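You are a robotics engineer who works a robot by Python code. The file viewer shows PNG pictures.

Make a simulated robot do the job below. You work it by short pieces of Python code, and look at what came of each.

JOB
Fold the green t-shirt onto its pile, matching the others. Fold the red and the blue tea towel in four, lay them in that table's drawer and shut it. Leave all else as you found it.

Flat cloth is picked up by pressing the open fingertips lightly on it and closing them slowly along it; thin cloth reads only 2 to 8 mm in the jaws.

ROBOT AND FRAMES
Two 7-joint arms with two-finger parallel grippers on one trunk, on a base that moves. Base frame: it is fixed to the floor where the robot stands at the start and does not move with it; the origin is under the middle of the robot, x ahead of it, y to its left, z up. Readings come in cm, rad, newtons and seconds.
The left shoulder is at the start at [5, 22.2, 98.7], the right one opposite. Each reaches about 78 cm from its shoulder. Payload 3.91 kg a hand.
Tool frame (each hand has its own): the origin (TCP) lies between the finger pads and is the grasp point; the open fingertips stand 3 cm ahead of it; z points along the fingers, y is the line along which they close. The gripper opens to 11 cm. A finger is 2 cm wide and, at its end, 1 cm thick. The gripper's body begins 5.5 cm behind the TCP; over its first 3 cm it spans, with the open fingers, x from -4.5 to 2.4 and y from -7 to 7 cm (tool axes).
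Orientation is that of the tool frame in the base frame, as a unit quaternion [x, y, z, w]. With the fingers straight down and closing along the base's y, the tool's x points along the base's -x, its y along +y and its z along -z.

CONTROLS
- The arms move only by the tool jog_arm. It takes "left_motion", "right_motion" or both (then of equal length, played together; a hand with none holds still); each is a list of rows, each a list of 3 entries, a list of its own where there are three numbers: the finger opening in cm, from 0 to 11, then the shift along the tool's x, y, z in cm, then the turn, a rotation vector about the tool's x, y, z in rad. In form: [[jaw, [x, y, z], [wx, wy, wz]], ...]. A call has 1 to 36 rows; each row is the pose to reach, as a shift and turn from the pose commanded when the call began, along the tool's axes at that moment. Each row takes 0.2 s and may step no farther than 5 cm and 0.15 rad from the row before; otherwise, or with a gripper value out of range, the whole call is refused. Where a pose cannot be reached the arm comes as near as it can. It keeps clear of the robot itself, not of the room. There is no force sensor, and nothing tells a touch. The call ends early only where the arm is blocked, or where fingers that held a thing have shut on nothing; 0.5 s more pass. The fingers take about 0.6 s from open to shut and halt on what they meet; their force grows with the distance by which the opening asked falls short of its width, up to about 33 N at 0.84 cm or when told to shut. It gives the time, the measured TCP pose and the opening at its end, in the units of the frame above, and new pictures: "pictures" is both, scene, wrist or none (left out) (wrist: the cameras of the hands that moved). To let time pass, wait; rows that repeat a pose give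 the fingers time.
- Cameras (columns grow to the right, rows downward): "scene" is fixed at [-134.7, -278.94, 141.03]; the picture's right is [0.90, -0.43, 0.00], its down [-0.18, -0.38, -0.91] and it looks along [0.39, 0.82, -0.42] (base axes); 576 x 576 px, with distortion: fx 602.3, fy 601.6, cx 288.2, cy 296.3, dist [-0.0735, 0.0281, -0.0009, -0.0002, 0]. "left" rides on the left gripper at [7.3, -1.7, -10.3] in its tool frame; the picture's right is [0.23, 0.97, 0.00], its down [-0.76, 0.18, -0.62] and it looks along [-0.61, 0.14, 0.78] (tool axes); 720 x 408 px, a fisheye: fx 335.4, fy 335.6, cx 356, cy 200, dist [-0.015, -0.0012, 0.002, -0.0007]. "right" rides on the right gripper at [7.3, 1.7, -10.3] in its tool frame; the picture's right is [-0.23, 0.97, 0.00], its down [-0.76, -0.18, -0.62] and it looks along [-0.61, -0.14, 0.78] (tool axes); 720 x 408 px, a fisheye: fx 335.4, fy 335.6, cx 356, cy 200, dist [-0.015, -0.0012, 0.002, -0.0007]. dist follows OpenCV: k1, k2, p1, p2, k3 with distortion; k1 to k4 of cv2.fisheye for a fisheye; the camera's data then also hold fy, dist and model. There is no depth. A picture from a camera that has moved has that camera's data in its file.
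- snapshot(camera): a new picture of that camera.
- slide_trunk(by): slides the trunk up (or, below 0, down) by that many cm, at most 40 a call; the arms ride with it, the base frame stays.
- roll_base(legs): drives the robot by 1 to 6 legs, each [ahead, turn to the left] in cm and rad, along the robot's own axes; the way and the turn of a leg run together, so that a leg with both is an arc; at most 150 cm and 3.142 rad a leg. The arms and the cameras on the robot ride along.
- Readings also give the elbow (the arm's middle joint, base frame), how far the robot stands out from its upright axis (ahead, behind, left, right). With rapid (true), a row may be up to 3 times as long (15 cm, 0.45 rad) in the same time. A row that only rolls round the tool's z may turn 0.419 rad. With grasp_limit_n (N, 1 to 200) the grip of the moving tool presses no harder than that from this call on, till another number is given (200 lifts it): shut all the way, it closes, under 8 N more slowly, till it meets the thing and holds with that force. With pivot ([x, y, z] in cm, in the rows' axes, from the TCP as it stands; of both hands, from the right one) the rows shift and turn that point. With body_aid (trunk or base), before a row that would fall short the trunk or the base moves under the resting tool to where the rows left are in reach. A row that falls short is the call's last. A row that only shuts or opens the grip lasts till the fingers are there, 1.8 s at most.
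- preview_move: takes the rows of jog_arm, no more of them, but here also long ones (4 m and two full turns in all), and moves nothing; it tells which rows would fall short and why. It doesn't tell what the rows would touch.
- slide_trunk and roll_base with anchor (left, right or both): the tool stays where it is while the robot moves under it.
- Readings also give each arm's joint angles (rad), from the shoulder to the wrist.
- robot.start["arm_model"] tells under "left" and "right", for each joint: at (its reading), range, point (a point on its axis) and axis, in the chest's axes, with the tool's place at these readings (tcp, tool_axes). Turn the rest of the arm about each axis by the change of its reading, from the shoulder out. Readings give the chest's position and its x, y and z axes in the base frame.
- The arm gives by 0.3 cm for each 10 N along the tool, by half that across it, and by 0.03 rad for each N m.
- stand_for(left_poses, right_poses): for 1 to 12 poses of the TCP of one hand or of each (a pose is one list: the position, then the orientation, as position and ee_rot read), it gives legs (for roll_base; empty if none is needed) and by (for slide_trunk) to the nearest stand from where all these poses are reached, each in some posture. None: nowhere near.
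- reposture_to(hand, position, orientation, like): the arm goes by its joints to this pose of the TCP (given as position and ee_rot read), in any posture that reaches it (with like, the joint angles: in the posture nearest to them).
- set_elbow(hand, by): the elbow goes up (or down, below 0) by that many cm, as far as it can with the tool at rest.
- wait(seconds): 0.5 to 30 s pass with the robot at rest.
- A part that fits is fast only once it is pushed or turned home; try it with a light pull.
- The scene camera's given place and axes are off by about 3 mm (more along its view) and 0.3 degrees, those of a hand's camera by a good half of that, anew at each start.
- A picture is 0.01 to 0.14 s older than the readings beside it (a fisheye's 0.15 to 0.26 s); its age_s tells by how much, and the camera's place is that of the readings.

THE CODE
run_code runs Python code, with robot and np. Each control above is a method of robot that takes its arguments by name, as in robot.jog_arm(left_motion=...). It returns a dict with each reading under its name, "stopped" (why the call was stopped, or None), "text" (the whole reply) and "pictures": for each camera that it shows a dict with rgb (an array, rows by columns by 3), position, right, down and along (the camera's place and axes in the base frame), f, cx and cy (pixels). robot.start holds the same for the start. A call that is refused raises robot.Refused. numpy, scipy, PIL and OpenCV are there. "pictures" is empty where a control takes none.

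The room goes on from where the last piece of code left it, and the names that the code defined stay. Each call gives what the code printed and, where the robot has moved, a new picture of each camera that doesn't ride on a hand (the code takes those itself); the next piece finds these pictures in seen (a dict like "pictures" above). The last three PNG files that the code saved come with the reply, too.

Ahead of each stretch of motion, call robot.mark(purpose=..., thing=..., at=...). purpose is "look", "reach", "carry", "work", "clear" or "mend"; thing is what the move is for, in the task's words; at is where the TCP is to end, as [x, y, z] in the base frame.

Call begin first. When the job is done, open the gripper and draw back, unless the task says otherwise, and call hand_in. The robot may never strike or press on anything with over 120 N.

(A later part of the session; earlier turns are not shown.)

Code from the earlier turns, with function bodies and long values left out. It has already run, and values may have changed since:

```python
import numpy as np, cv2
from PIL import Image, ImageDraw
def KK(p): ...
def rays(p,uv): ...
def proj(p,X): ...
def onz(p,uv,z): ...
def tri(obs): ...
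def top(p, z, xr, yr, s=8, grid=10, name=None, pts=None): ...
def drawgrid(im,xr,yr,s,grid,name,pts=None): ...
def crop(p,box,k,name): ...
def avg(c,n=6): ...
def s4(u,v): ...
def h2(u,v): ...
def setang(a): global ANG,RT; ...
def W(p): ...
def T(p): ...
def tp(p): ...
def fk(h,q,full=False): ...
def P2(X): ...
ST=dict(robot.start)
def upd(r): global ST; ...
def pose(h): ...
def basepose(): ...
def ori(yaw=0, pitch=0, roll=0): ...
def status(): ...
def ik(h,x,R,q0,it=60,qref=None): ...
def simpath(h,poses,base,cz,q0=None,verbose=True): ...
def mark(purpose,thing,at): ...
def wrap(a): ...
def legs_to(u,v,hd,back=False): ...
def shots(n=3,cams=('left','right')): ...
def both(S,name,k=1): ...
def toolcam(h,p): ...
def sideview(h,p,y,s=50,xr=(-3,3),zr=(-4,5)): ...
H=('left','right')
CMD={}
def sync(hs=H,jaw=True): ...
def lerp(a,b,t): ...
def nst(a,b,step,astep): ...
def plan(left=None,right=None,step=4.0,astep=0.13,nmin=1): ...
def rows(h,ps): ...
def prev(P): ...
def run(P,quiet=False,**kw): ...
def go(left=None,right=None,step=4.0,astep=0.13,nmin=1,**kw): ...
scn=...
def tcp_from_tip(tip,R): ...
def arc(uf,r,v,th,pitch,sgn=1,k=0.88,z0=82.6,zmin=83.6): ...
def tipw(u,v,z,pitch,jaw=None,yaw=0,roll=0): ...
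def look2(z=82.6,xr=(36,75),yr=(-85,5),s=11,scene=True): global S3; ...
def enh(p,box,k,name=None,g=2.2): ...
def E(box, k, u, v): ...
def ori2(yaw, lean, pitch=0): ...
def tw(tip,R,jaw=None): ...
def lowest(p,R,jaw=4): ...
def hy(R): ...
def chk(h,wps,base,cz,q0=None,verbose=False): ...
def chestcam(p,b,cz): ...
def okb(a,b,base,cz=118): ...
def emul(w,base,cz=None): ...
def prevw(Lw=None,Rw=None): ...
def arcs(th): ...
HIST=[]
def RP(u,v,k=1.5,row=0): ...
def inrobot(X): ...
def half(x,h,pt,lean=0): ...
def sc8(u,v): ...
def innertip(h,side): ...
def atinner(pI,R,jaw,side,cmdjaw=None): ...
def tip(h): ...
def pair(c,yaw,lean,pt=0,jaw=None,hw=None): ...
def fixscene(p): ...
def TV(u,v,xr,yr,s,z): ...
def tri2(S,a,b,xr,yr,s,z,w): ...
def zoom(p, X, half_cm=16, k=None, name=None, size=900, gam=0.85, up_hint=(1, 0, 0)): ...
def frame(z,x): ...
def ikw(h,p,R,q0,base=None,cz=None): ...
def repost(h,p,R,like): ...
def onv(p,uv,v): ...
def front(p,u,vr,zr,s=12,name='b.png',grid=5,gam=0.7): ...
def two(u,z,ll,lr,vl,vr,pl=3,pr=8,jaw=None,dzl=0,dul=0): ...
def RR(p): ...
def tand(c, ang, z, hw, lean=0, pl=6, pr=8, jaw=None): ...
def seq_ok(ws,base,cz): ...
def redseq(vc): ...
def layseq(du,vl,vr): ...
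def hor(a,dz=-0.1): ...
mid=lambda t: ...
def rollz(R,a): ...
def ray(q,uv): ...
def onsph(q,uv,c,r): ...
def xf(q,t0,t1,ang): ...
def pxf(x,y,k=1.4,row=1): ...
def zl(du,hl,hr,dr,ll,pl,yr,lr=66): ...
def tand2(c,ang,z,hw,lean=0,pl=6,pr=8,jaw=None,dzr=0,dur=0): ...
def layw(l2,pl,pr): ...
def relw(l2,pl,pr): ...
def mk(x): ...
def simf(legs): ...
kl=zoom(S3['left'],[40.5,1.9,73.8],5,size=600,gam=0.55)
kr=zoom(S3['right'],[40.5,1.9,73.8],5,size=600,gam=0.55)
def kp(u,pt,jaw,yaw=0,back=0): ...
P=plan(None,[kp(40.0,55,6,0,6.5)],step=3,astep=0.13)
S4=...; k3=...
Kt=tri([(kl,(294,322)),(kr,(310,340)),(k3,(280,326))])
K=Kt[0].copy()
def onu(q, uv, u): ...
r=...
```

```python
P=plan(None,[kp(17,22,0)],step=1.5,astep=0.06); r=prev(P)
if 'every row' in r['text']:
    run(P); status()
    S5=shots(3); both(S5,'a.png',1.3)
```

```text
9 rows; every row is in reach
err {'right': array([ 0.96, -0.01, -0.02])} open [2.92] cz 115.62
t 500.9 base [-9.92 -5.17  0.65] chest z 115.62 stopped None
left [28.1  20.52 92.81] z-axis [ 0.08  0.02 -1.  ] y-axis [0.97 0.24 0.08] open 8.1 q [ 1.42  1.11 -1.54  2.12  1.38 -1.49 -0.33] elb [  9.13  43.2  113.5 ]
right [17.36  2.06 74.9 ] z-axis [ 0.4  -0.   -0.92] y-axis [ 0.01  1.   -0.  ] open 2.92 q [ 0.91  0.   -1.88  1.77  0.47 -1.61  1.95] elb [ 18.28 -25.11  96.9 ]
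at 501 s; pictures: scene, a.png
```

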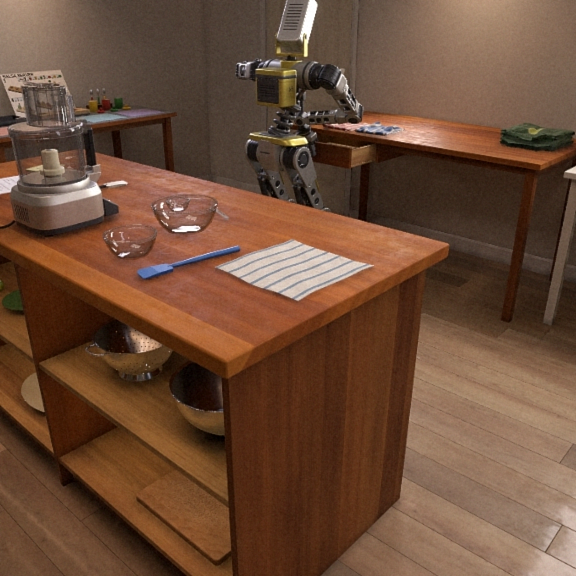

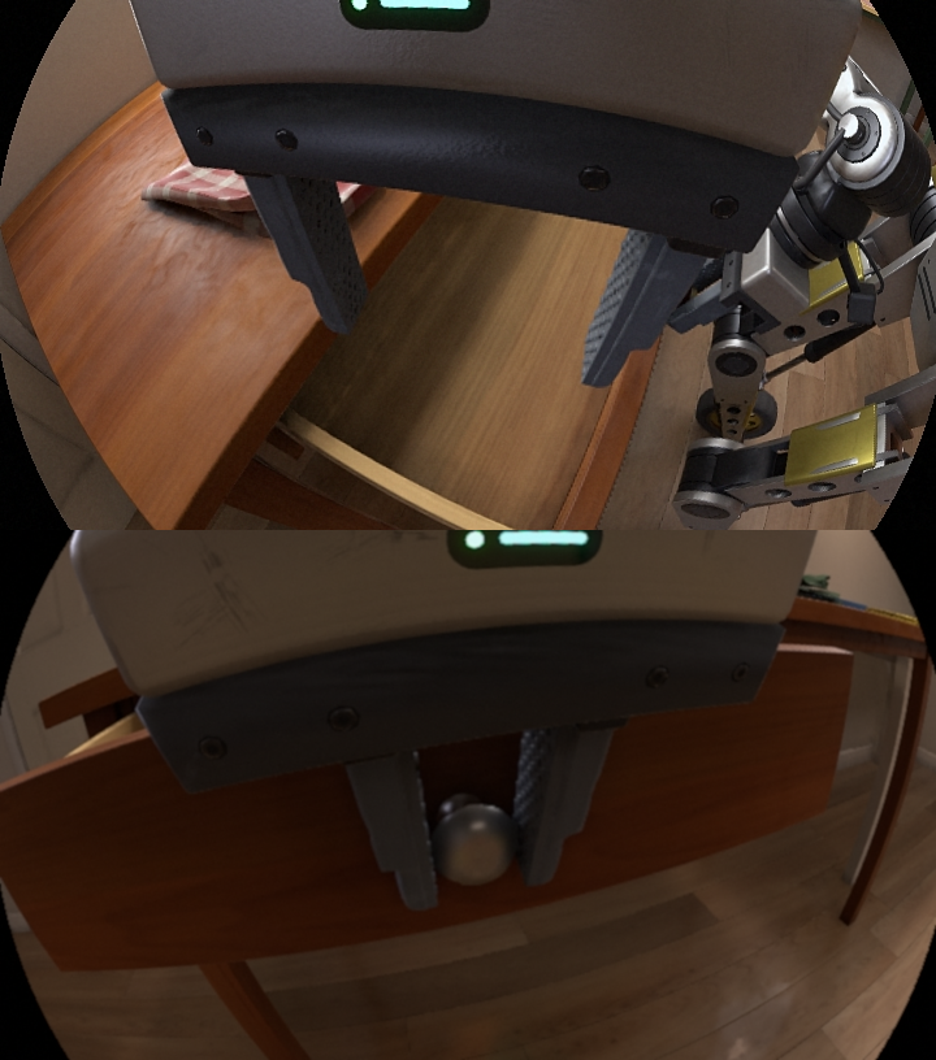

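```python
mark('work','drawer',[6,K[1],75])
r=upd(robot.roll_base(legs=[[-11,0]])); print(r['stopped']); print(r['text'][:300]); status()
S5=shots(3); both(S5,'a.png',1.3)
```

```text
None
t: 502.3
left_position: [8.1, 25.36, 92.83]
left_ee_rot: [0.453, 0.891, 0.039, 0.02]
left_opening: 8.1
left_joint angles: [1.422, 1.11, -1.539, 2.117, 1.381, -1.491, -0.33]
left_elbow: [-18.0, 39.1, 113.5]
right_position: [4.69, 4.16, 74.9]
right_ee_rot: [-0.189, 0.962, 0.038, 0.195]
right_opening: 
t 502.3 base [-21.21  -5.03   0.48] chest z 115.62 stopped None
left [17.19 20.33 92.83] z-axis [ 0.09  0.02 -1.  ] y-axis [0.97 0.23 0.09] open 8.1 q [ 1.42  1.11 -1.54  2.12  1.38 -1.49 -0.33] elb [ -1.67  43.01 113.5 ]
right [ 5.92  2.05 74.9 ] z-axis [ 0.39 -0.   -0.92] y-axis [ 0.  1. -0.] open 2.92 q [ 0.9  -0.   -1.88  1.77  0.48 -1.61  1.95] elb [  7.21 -25.18  96.8 ]
at 502 s; pictures: scene, a.png
```

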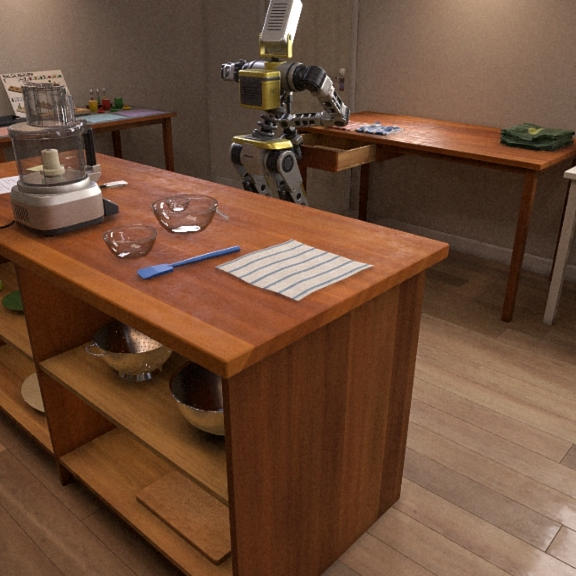

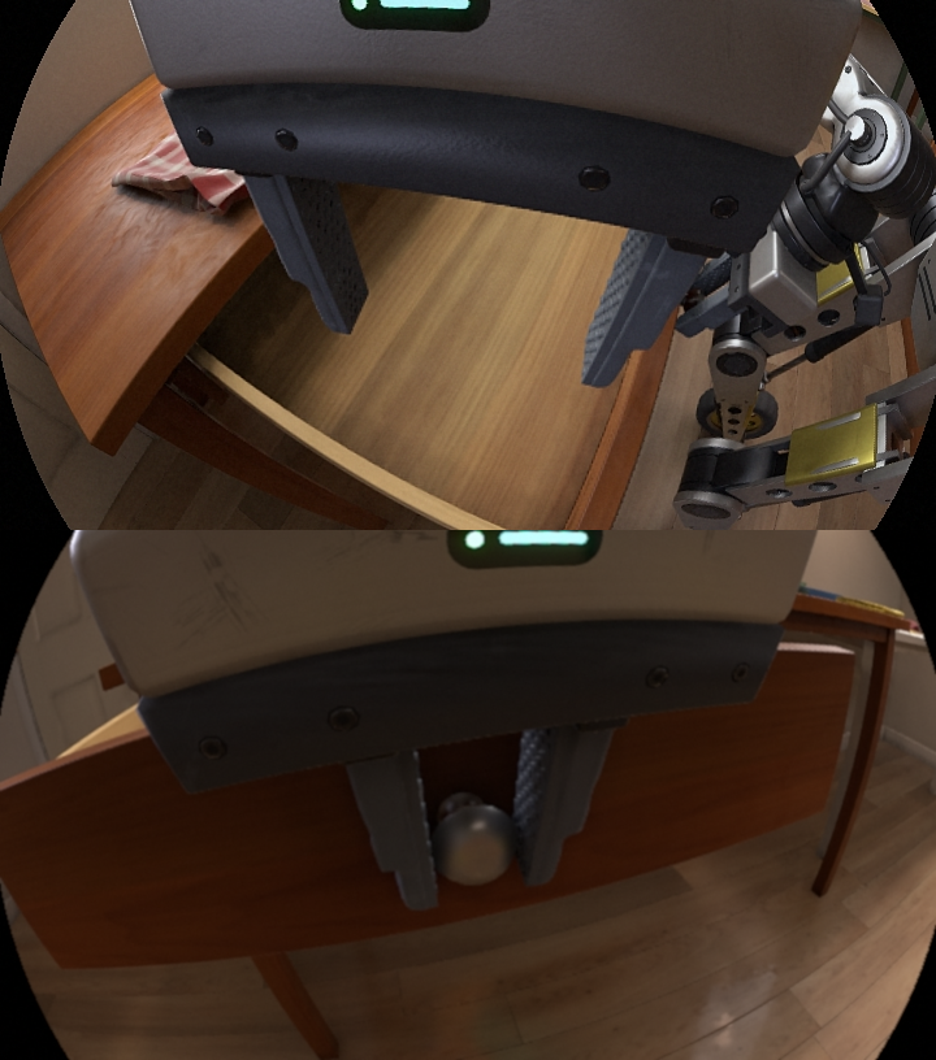

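```python
sync()
pm=CMD['right'][0].copy(); CMD['right']=(pm+[-0.82,0,0],CMD['right'][1],0)
ku=(pm+CMD['right'][1][:,2]*1.6)[0]; print('knob u',ku)
P=plan(None,[kp(ku-3.85,11,0)],step=1.0,astep=0.06); r=prev(P)
if 'every row' in r['text']:
    run(P)
    pr_,Rr_=pose('right'); ku=(pr_+Rr_[:,2]*1.6)[0]; print('knob u',ku)
    go(None,[kp(ku,11,0)],step=1)
    print(pose('right')[0]-CMD['right'][0])
```

```text
knob u 6.547822173180389
4 rows; every row is in reach
!! None {'right': array([ 1.66, -0.03,  0.02])}
t: 503.5
left_position: [8.12, 25.34, 92.81]
left_ee_rot: [0.454, 0.89, 0.038, 0.019]
left_opening: 8.1
left_joint angles: [1.424, 1.11, -1.539, 2.117, 1.381, -1.491, -0.33]
left_elbow: [-18.0, 39.1, 113.5]
right_position: [2.96, 3.44, 75.03]
right_ee_rot: [-0.189, 0.976, 0.021, 0.106]
right_opening: 2.92
right_joint angles: [0.874, 0.023, -1.789, 1.78, 0.637, -1.592, 1.876]
right_elbow: [16.1, -21.3, 96.2]
right joints allow a turn about the tool's z of: [1.571, -5.411]
trunk travel left (down, up): [-39.8, 8.4]
robot x, y, heading: [-17.7, -12.78, 0.401]
stands out: [44.0, 29.0, 54.0, 29.0]

knob u 4.394880681699092
err {'right': array([ 0.02, -0.03,  0.04])} open [2.92] cz 115.63
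[ 0.02 -0.03  0.04]
at 504 s; pictures: scene
```

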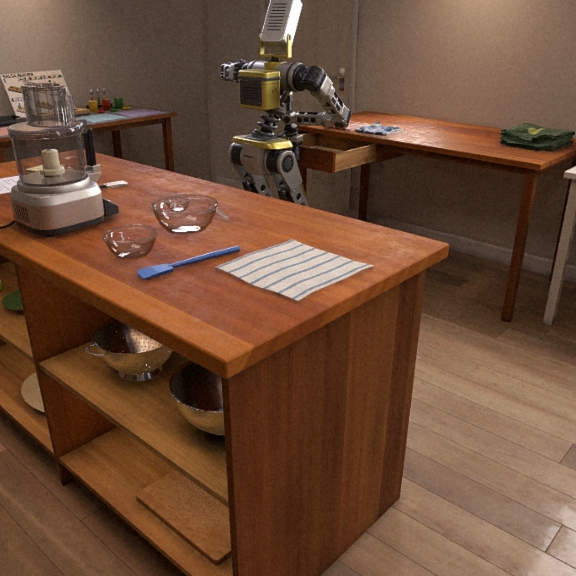

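```python
mark('clear','drawer',[4,2,88])
pl_=CMD['left']
R_=[kp(ku,11,5.5),kp(ku-0.5,8,5.5,0,9),tw([16,-3,92],ori2(45,-3,3),4.6),tw([28,-2,93],ori2(90,-5,5),4.6)]
L=[pl_,pl_,tw([23,18,92],ori2(-84,5,3),6),tw([28,14.5,93],ori2(-90,5,5),4.6)]
P=plan(L,R_,step=[2,3,4,4],nmin=[2,1,1,1]); r=prev(P)
if 'every row' in r['text']:
    run(plan(L[:2],R_[:2],step=[2,3],nmin=[2,1]))
    mark('reach','red tea towel',[44,6,87])
    run(plan(L[2:],R_[2:]))
    S3=shots(4); both(S3,'a.png',1.4); HIST.append((dict(ST),S3))
```

```text
20 rows; every row is in reach
err {'left': array([-0.07, -0.02,  0.02]), 'right': array([ 0.74, -0.04,  0.07])} open [8.1, 5.52] cz 115.64
err {'left': array([-0.08, -0.03,  0.03]), 'right': array([ 0.72, -0.05,  0.04])} open [4.49, 4.53] cz 115.69
at 510 s; pictures: scene, a.png
```

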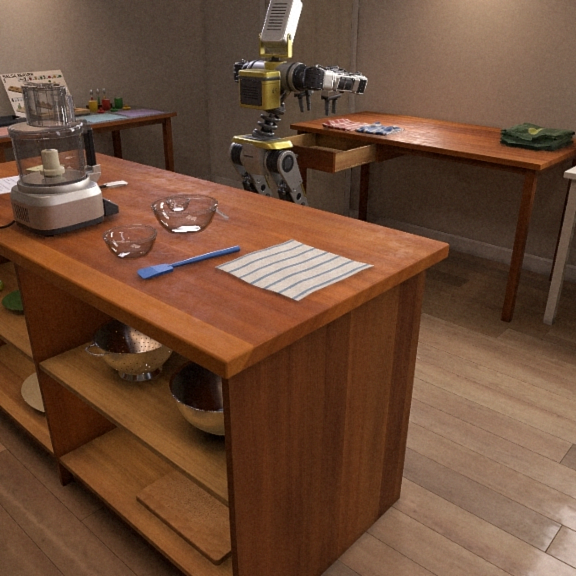

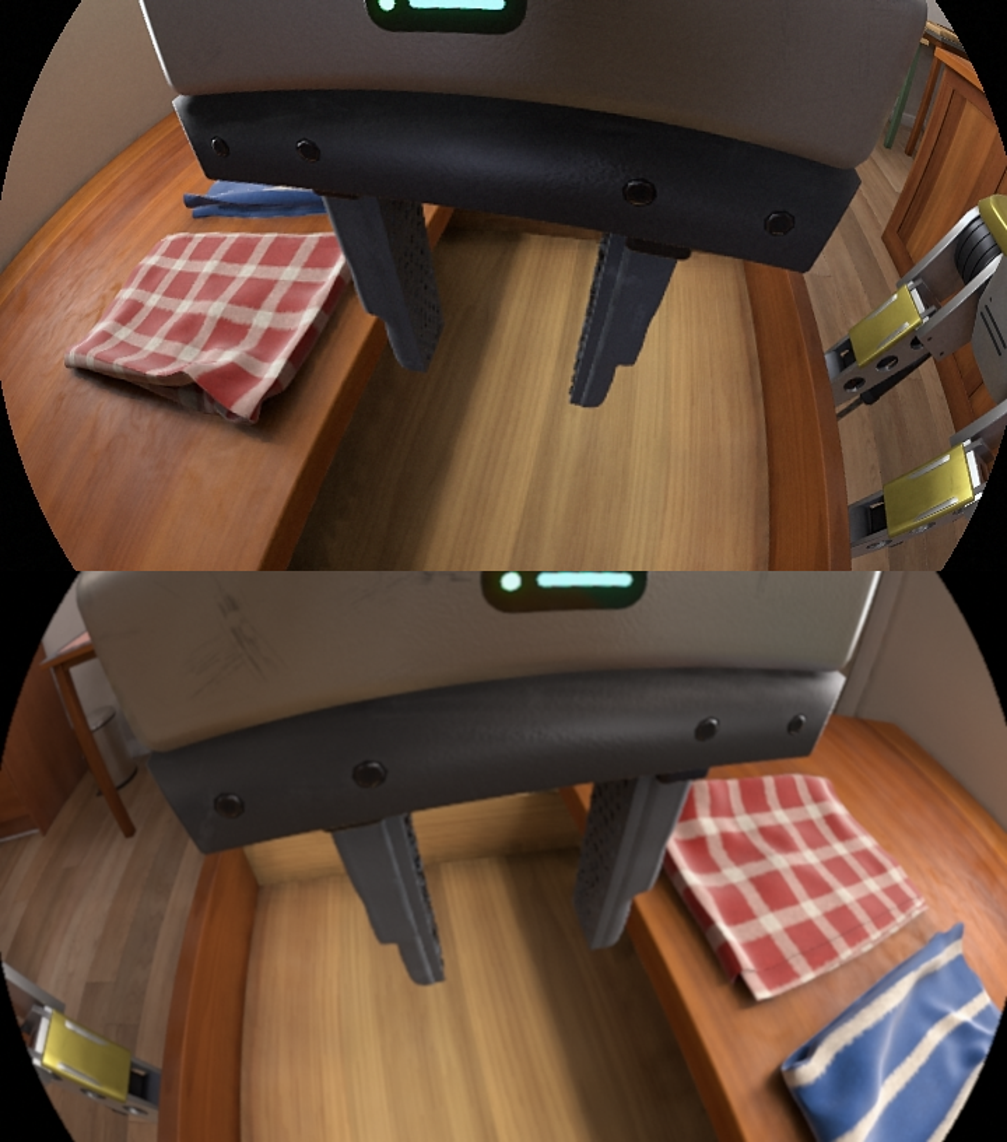

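```python
V0=S3
r=upd(robot.roll_base(legs=[[12.5,0]])); print(r['stopped']); sync(); status()
S3=shots(6); both(S3,'a.png',1.4); HIST.append((dict(ST),S3))
ims=[]
for V in (V0,S3):
    ims.append(np.hstack([np.array(top(V[h],69.5,(2,48),(-26,30),9,grid=5,name='b.png')) for h in H]))
Image.fromarray(np.vstack(ims)).save('b.png')
```

```text
None
t 511.3 base [-8.82 -5.04  0.3 ] chest z 115.69 stopped None
left [40.02 14.85 95.9 ] z-axis [ 0.09 -0.09 -0.99] y-axis [ 1.   -0.    0.09] open 4.49 q [ 1.47  0.78 -1.46  1.67  1.49 -1.49 -0.71] elb [ 18.18  37.07 113.6 ]
right [40.82 -2.18 95.89] z-axis [ 0.08  0.09 -0.99] y-axis [-1.    0.   -0.08] open 4.53 q [ 1.41  0.15 -1.37  1.32  1.33 -1.58 -0.42] elb [ 25.98 -29.27 111.4 ]
at 511 s; pictures: scene, a.png, b.png
```

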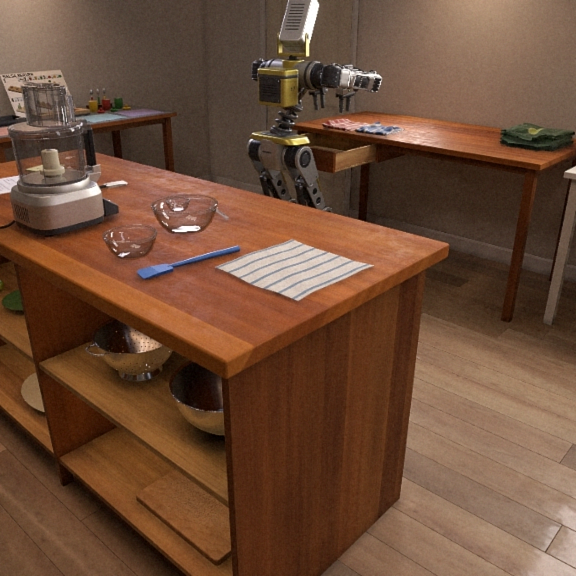

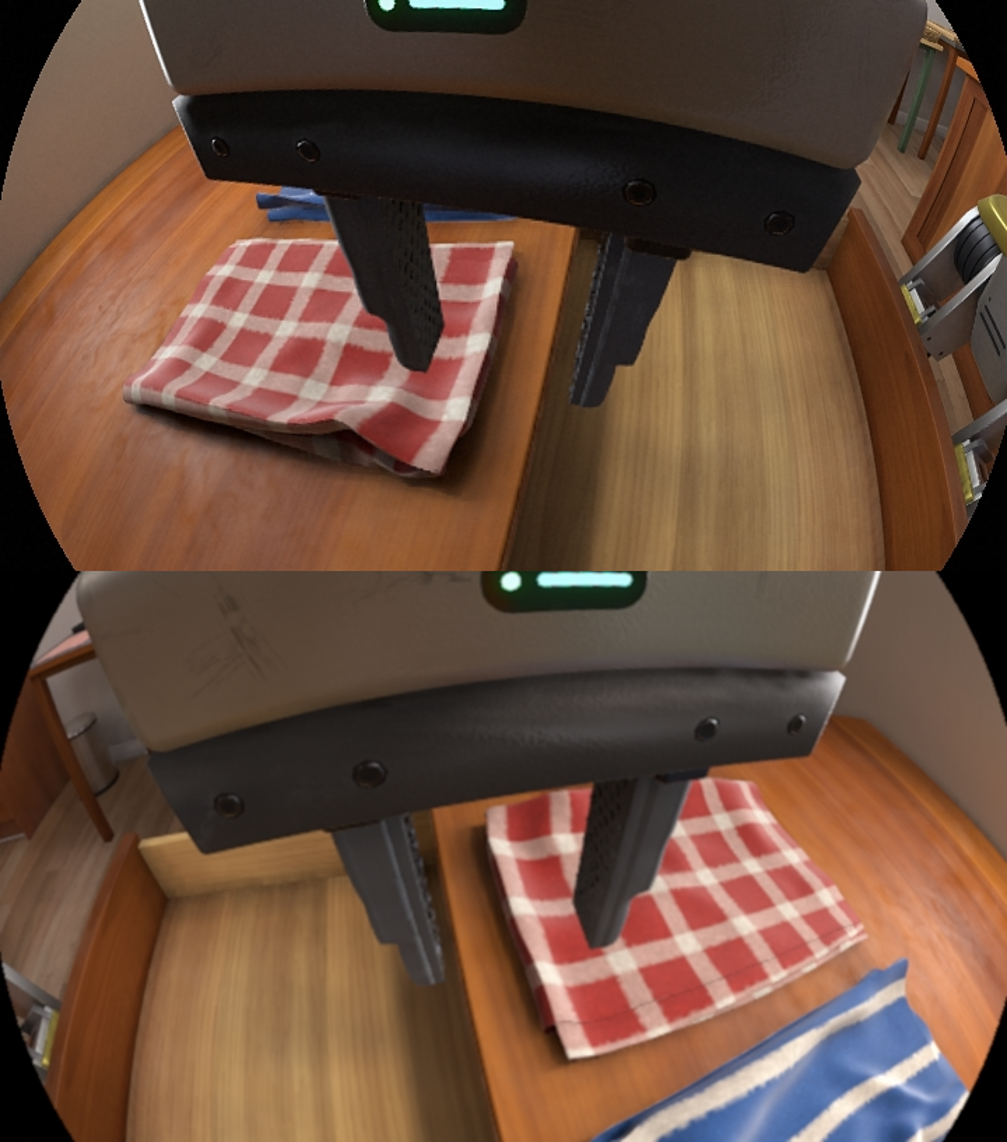

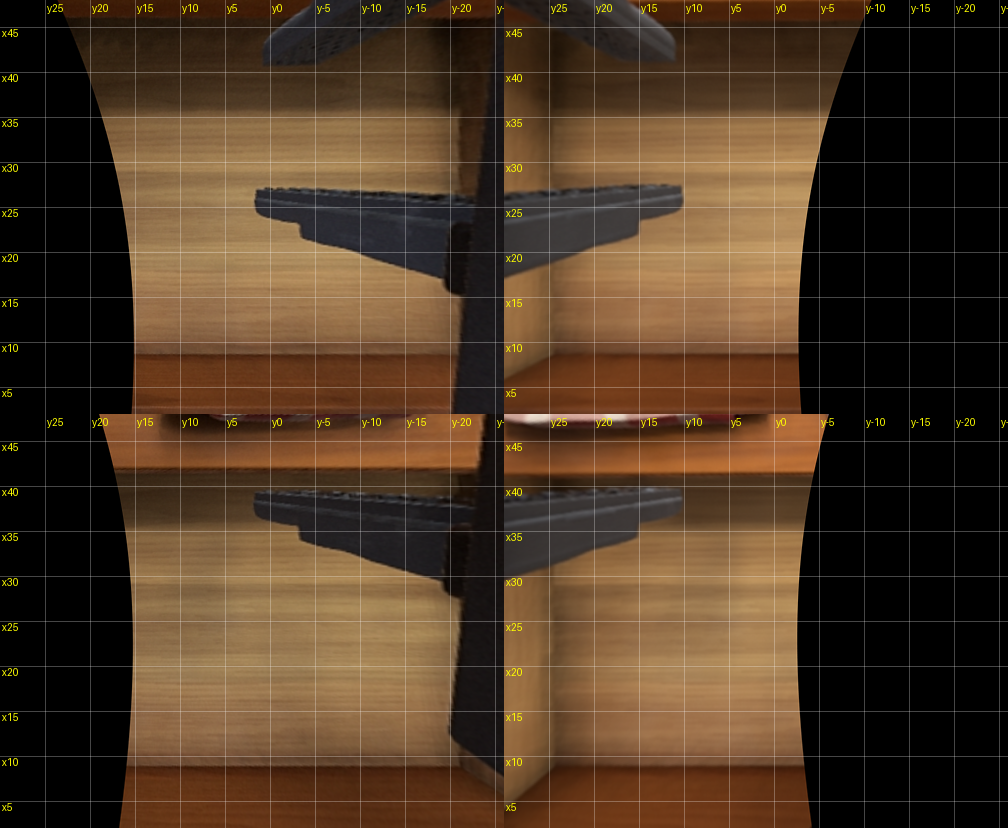

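```python
a=np.array(top(S3['left'],82.6,(39,52),(-8,20),36,grid=1,name='b.png')); b_=np.array(top(S3['right'],82.6,(39,52),(-8,20),36,grid=1,name='b.png'))
Image.fromarray(np.vstack([a,b_])).save('b.png')
print('left top corner',tri([(S3['left'],pxf(440,472,row=0)),(S3['right'],pxf(487,812))]),'right',tri([(S3['left'],pxf(514,243,row=0)),(S3['right'],pxf(570,1057))]))
```

```text
left top corner (array([44.17, 15.39, 83.75]), [0.1, 0.1]) right (array([44.65, -3.05, 83.02]), [0.02, 0.02])
at 511 s; pictures: b.png
```

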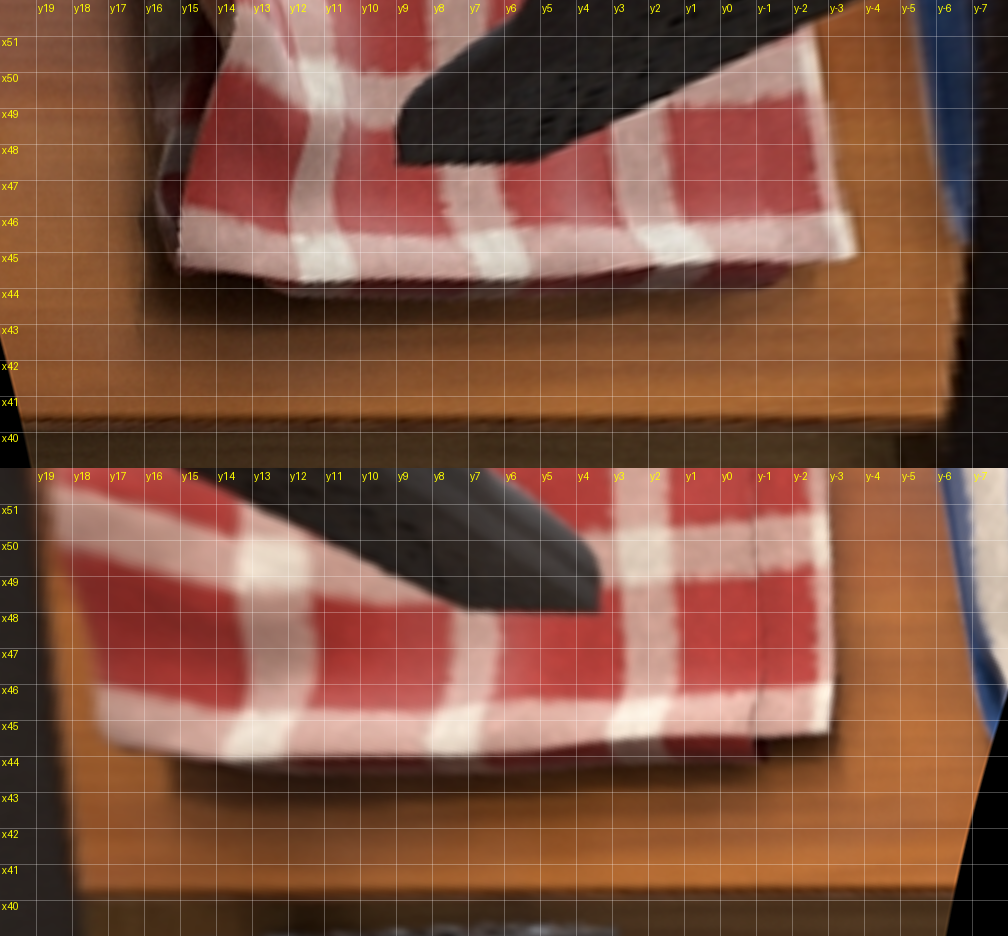

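```python
def clip2(pl,pr,yaw=0,jaw=4.4,lean=3,pt=5):
    Rl=ori2(-90+yaw,lean,pt); Rr=ori2(90+yaw,-lean,pt); L=[]; R_=[]
    for z_,j in [(87,jaw),(84,jaw),(82.28,jaw)]+[(82.28-0.13*k/8,jaw*(1-k/8)) for k in range(1,9)]+[(82.15,0)]:
        L.append(atinner(np.array([pl[0],pl[1],z_]),Rl,j,1)); R_.append(atinner(np.array([pr[0],pr[1],z_]),Rr,j,-1))
    return L,R_
L,R_=clip2((46.8,13.3),(46.9,0.0))
st=[3,2,1]+[1]*9
P=plan(L,R_,step=st); r=prev(P)
if 'every row' in r['text']:
    mark('reach','red tea towel',[46.7,6.6,85])
    run(P)
    mark('carry','red tea towel',[13,13.2,76])
    a=tand((48.5,6.65),0,89,6.7,3,5,5,0)
    go([a[0]],[a[1]],step=2.5)
    S3=shots(3); both(S3,'a.png',1.4)
```

```text
16 rows; every row is in reach
err {'left': array([-0.03, -0.12,  0.4 ]), 'right': array([-0.06,  0.13,  0.41])} open [0.83, 0.6] cz 115.69
err {'left': array([-0.  ,  0.06,  0.  ]), 'right': array([0.01, 0.06, 0.05])} open [0.32, 0.32] cz 115.63
at 517 s; pictures: scene, a.png
```

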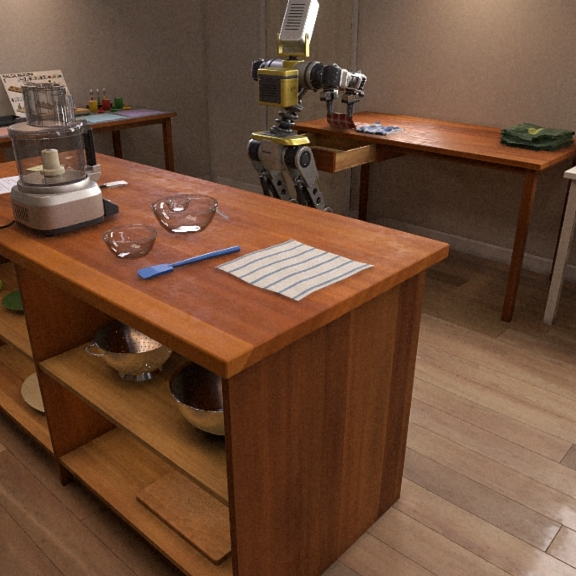

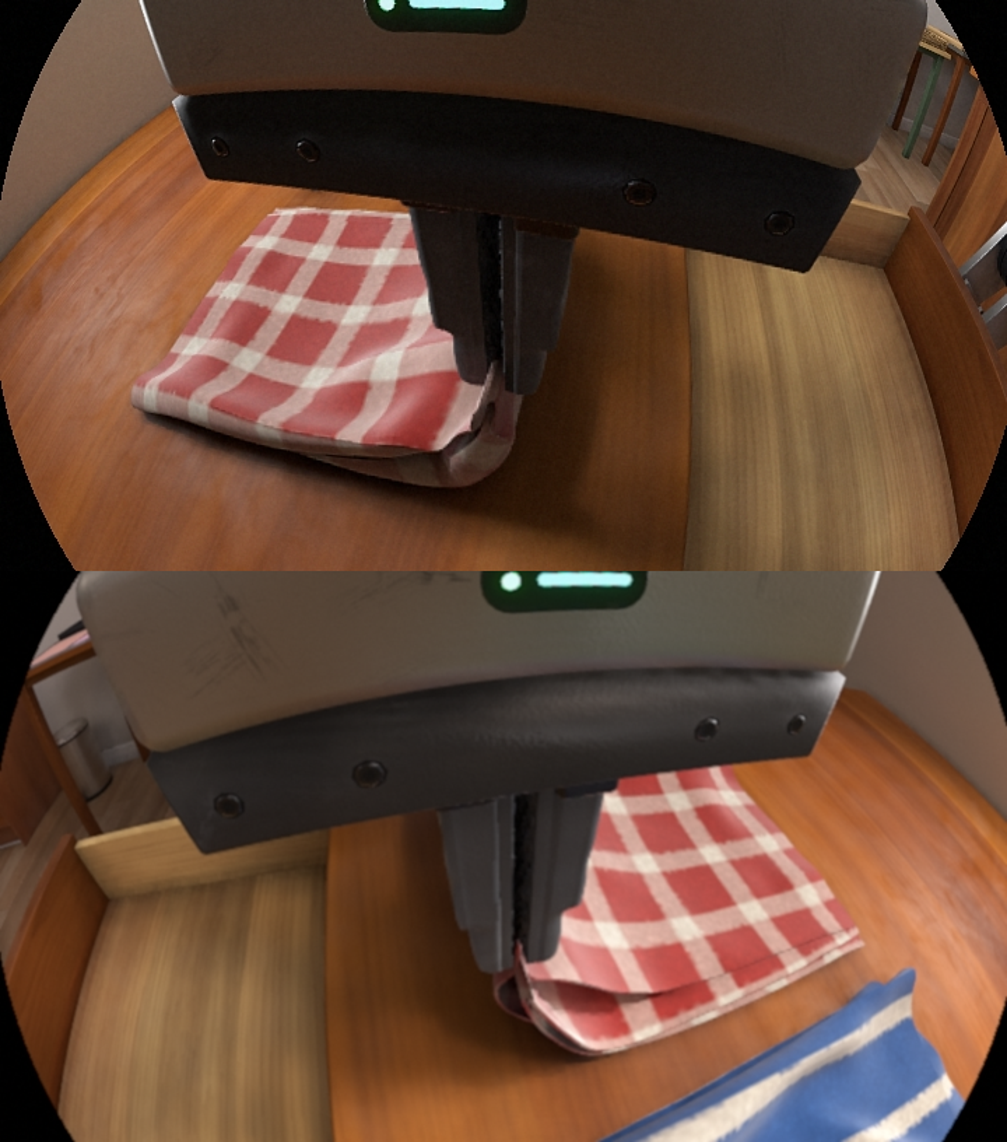

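```python
S3=shots(8)
a=zoom(S3['left'],tip('left')+[1,1,-1.5],6,size=650,gam=0.5); b_=zoom(S3['right'],tip('right')+[1,-1,-1.5],6,size=650,gam=0.5)
Image.fromarray(np.hstack([a['rgb'],b_['rgb']])).save('a.png')
scn('s.png',(315,95,385,140),14)
```

```text
at 517 s; pictures: a.png, s.png
```

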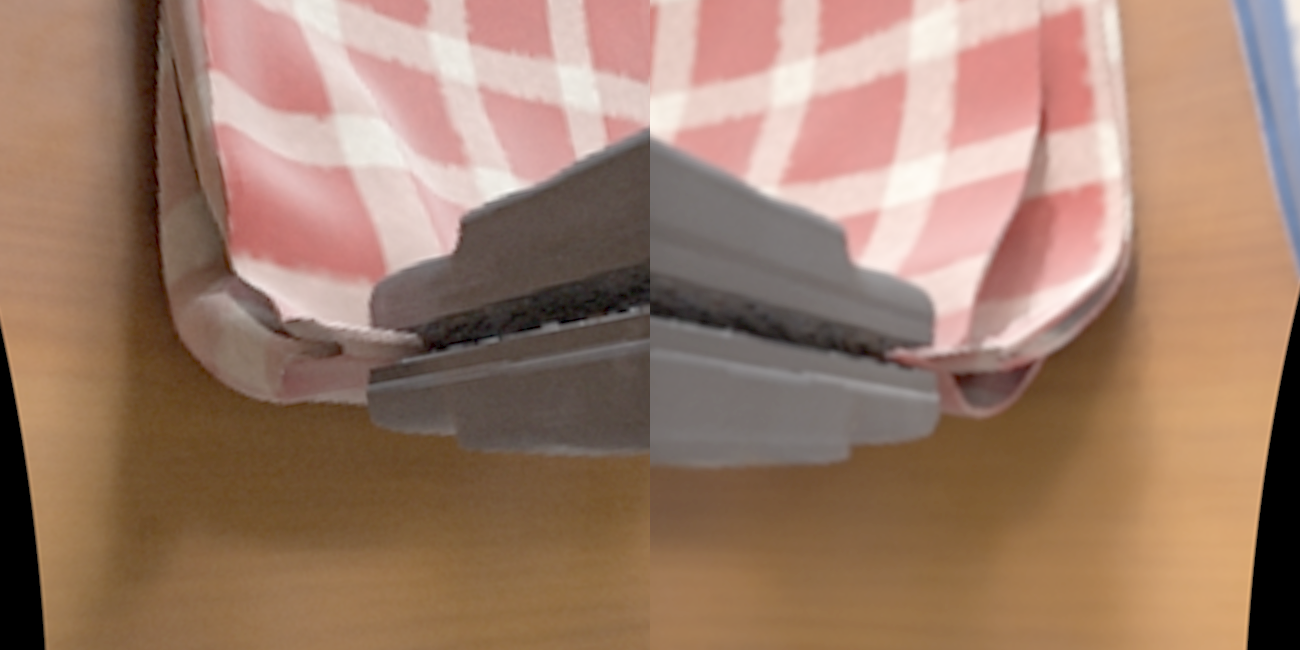

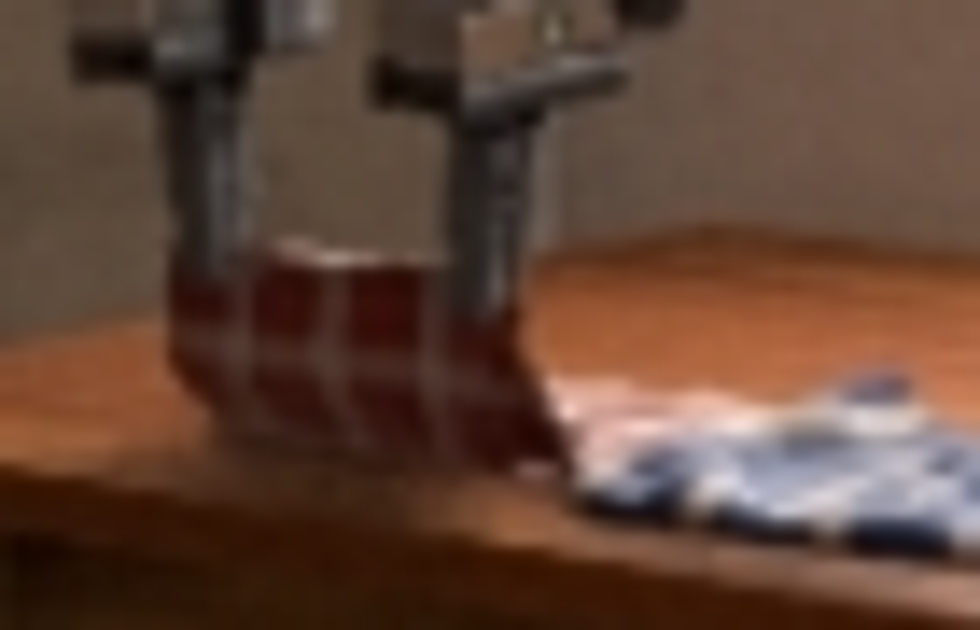

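```python
hw=6.7; vd=12.7
pre=[(50.5,6.8,100,8),(47.5,7.5,110,10),(38,11,111,6),(35,vd,107,5),(35.5,vd,101,5),(39.8,vd,97.6,8)]
lay=[(38.6,95.0,10),(33.8,92.0,12),(27.8,87.2,14),(21.8,81.3,14),(17,76.2,13),(14.5,73.6,12)]
wa=[tand((u,v),0,z,hw,l,5,5,0) for u,v,z,l in pre]; wb=[tand((u,vd),0,z,hw,l,5,5,0) for u,z,l in lay]
wr=[tand((14.5,vd),0,73.6,hw,12,5,5,2.4),tand((14.2,vd),0,82,hw,5,5,5,2.6)]
ws=wa+wb+wr
r=prev(plan([w[0] for w in ws],[w[1] for w in ws],step=4))
if 'every row' in r['text']:
    run(plan([w[0] for w in wa],[w[1] for w in wa],step=[3,3,2.5,2.2,2.2,2]))
    S3=shots(2); both(S3,'a.png',1.4); scn('s.png',(290,85,400,175),10)
```

```text
30 rows; left hand would fall short: row 30 (row 30: joint 4 at its end (1 is at the shoulder); short by 2.9 cm and 0.035 rad; the last pose is in reach with the trunk moved by 5.0 cm; with body_aid the robot looks for a place from which the rows are in reach)
at 517 s; pictures: scene
```

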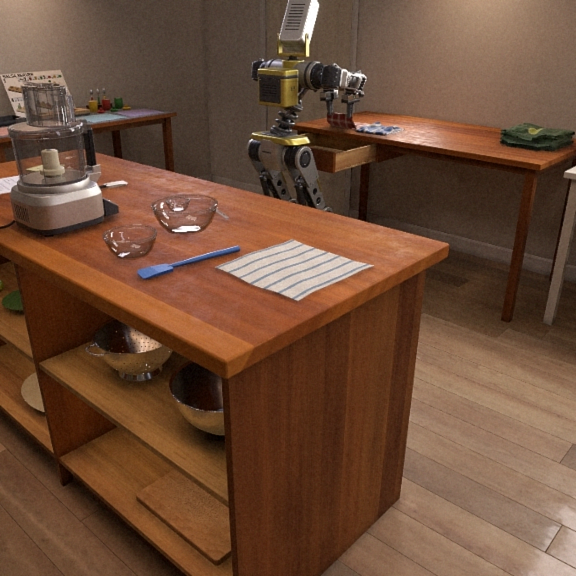

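```python
wr=[tand((14.5,vd),0,73.6,hw,12,5,5,2.4),tand((14.3,vd),0,78,hw,3,5,5,2.6),tand((17,vd),0,82,hw,-6,8,5,3.5)]
ws=wa+wb+wr
r=prev(plan([w[0] for w in ws],[w[1] for w in ws],step=4))
if 'every row' in r['text']:
    run(plan([w[0] for w in wa],[w[1] for w in wa],step=[3,3,2.5,2.2,2.2,2]))
    S3=shots(2); both(S3,'a.png',1.4); scn('s.png',(290,85,400,175),10)
```

```text
31 rows; every row is in reach
err {'left': array([ 0.04,  0.01, -0.01]), 'right': array([ 0.02,  0.06, -0.03])} open [0.32, 0.32] cz 115.68
at 523 s; pictures: scene, a.png, s.png
```

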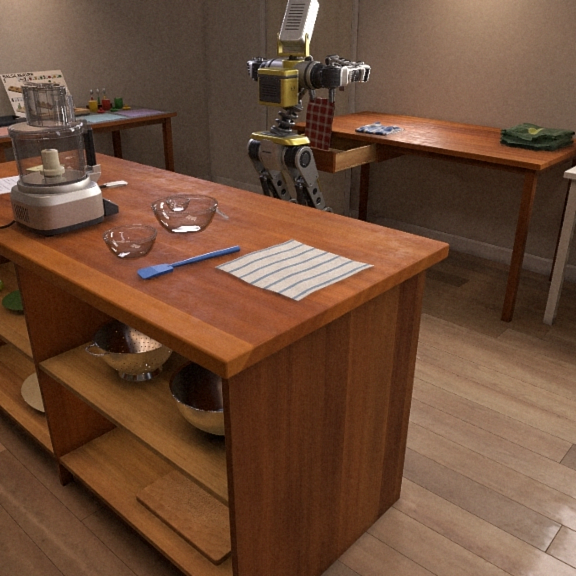

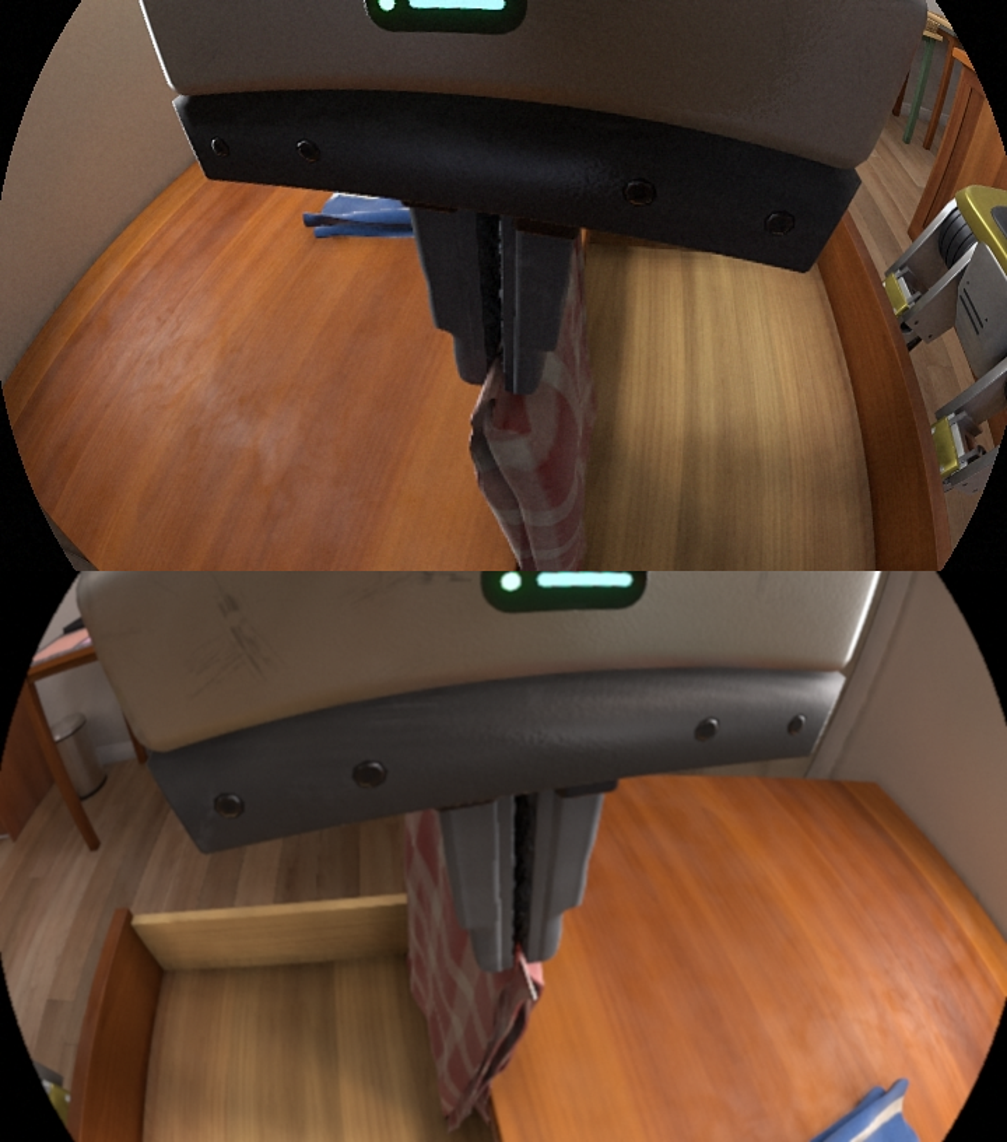

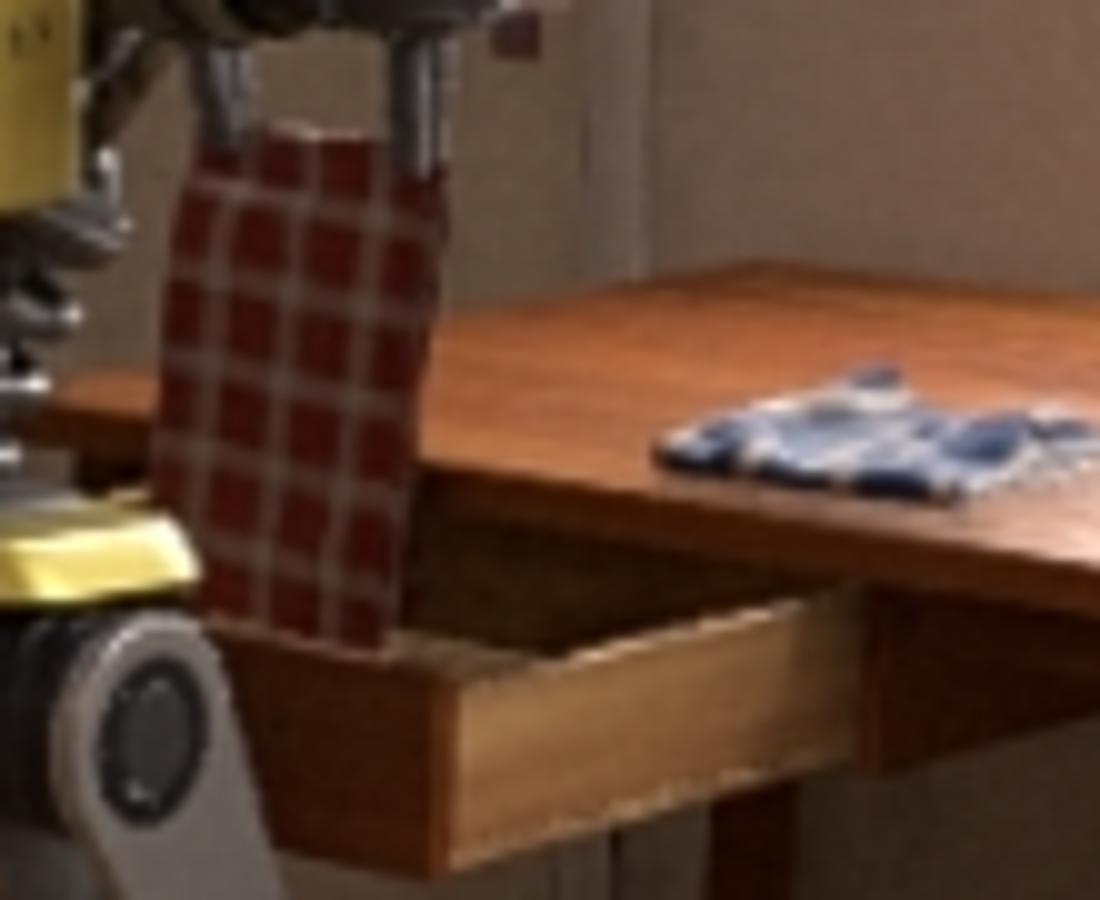

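```python
run(plan([w[0] for w in wb],[w[1] for w in wb],step=[2,2.5,2.5,2.5,2.5,2]))
look2(70,(4,44),(-10,30),12,scene=False)
```

```text
err {'left': array([-0.1 , -0.01,  0.01]), 'right': array([ 0.06, -0.04, -0.03])} open [0.32, 0.32] cz 115.77
at 527 s; pictures: scene, a.png, b.png
```

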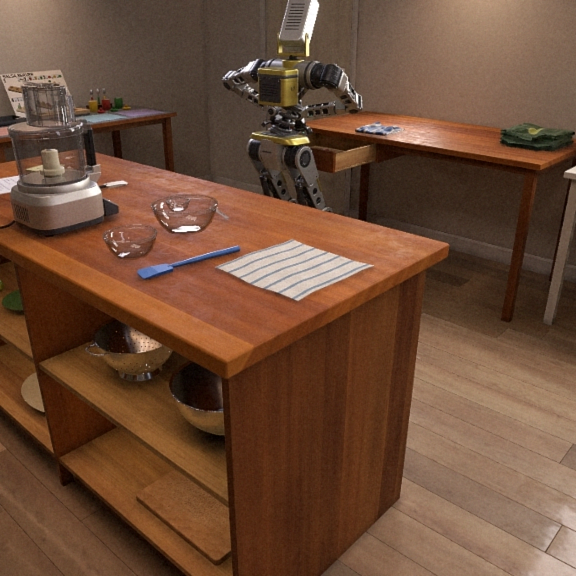

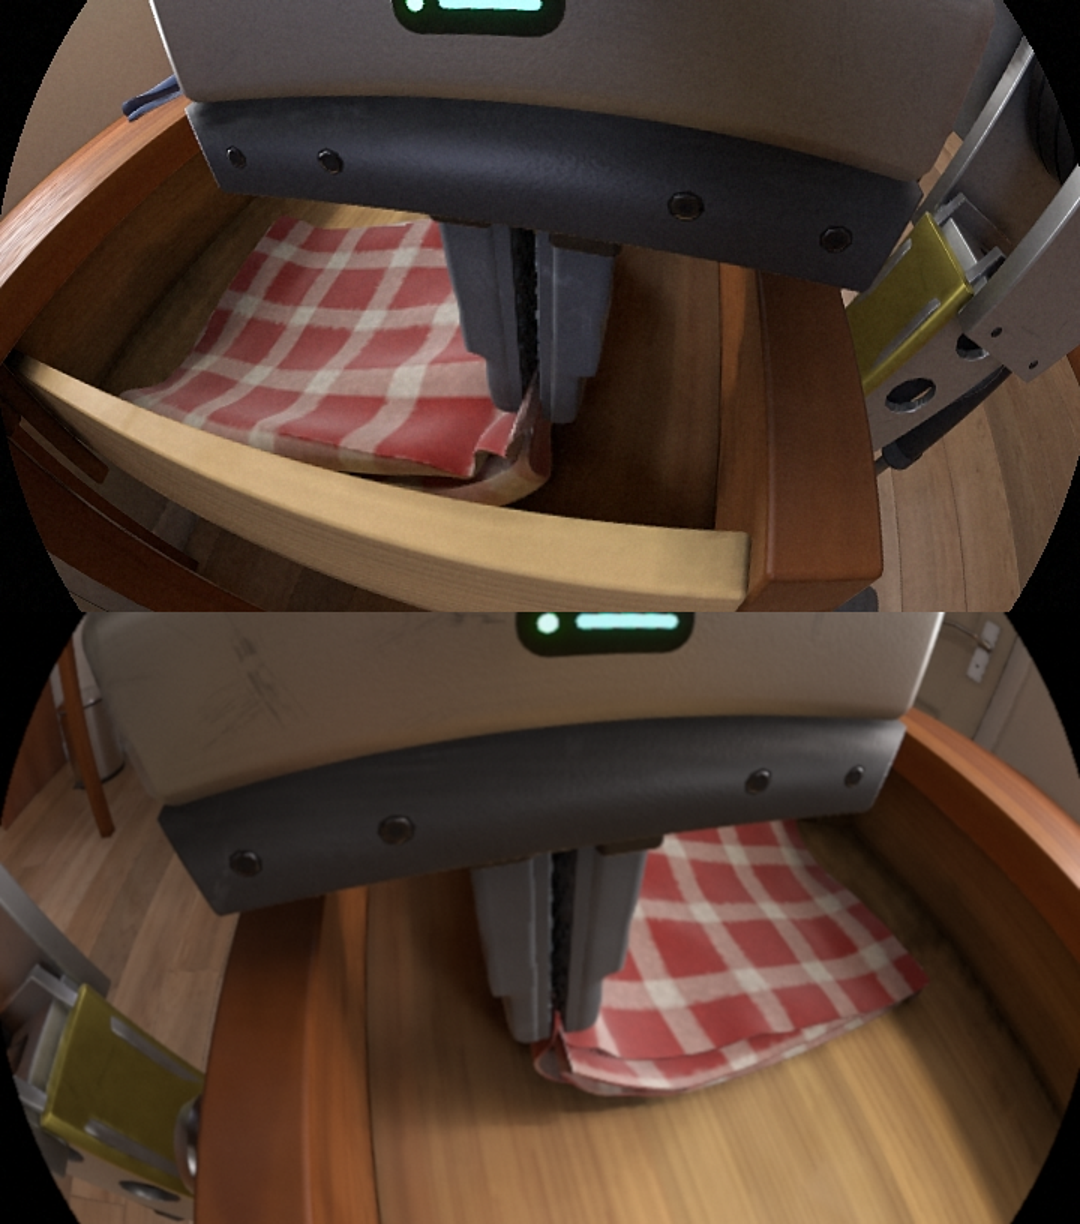

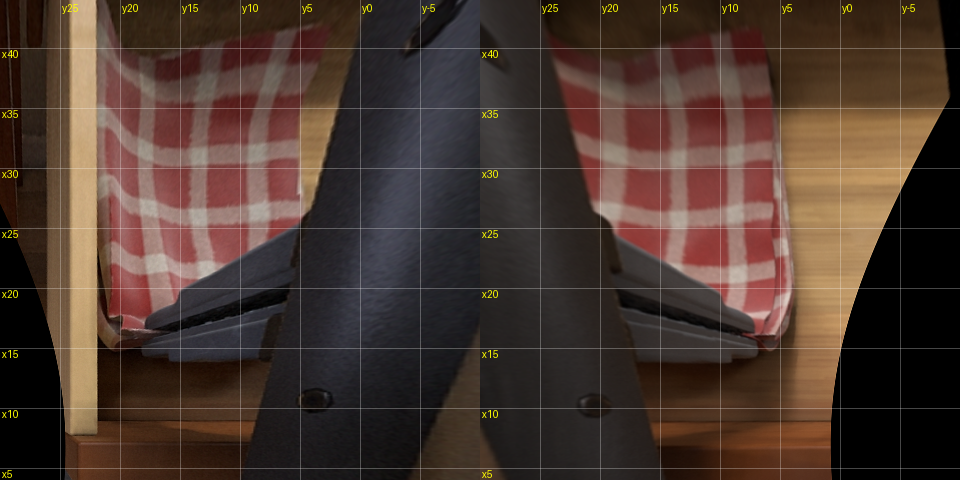

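```python
S3=shots(12)
a=zoom(S3['left'],[37,10,70.5],9,size=650,gam=0.5,up_hint=(0,0,1)); b_=zoom(S3['right'],[35,7,70.5],9,size=650,gam=0.5,up_hint=(0,0,1))
Image.fromarray(np.hstack([a['rgb'],b_['rgb']])).save('a.png')
print(tri([(S3['left'],pxf(277,222,k=1.5,row=0)),(S3['right'],pxf(927,975,k=1.5))]))
```

```text
(array([38.2 ,  6.04, 71.69]), [0.05, 0.05])
at 527 s; pictures: a.png
```

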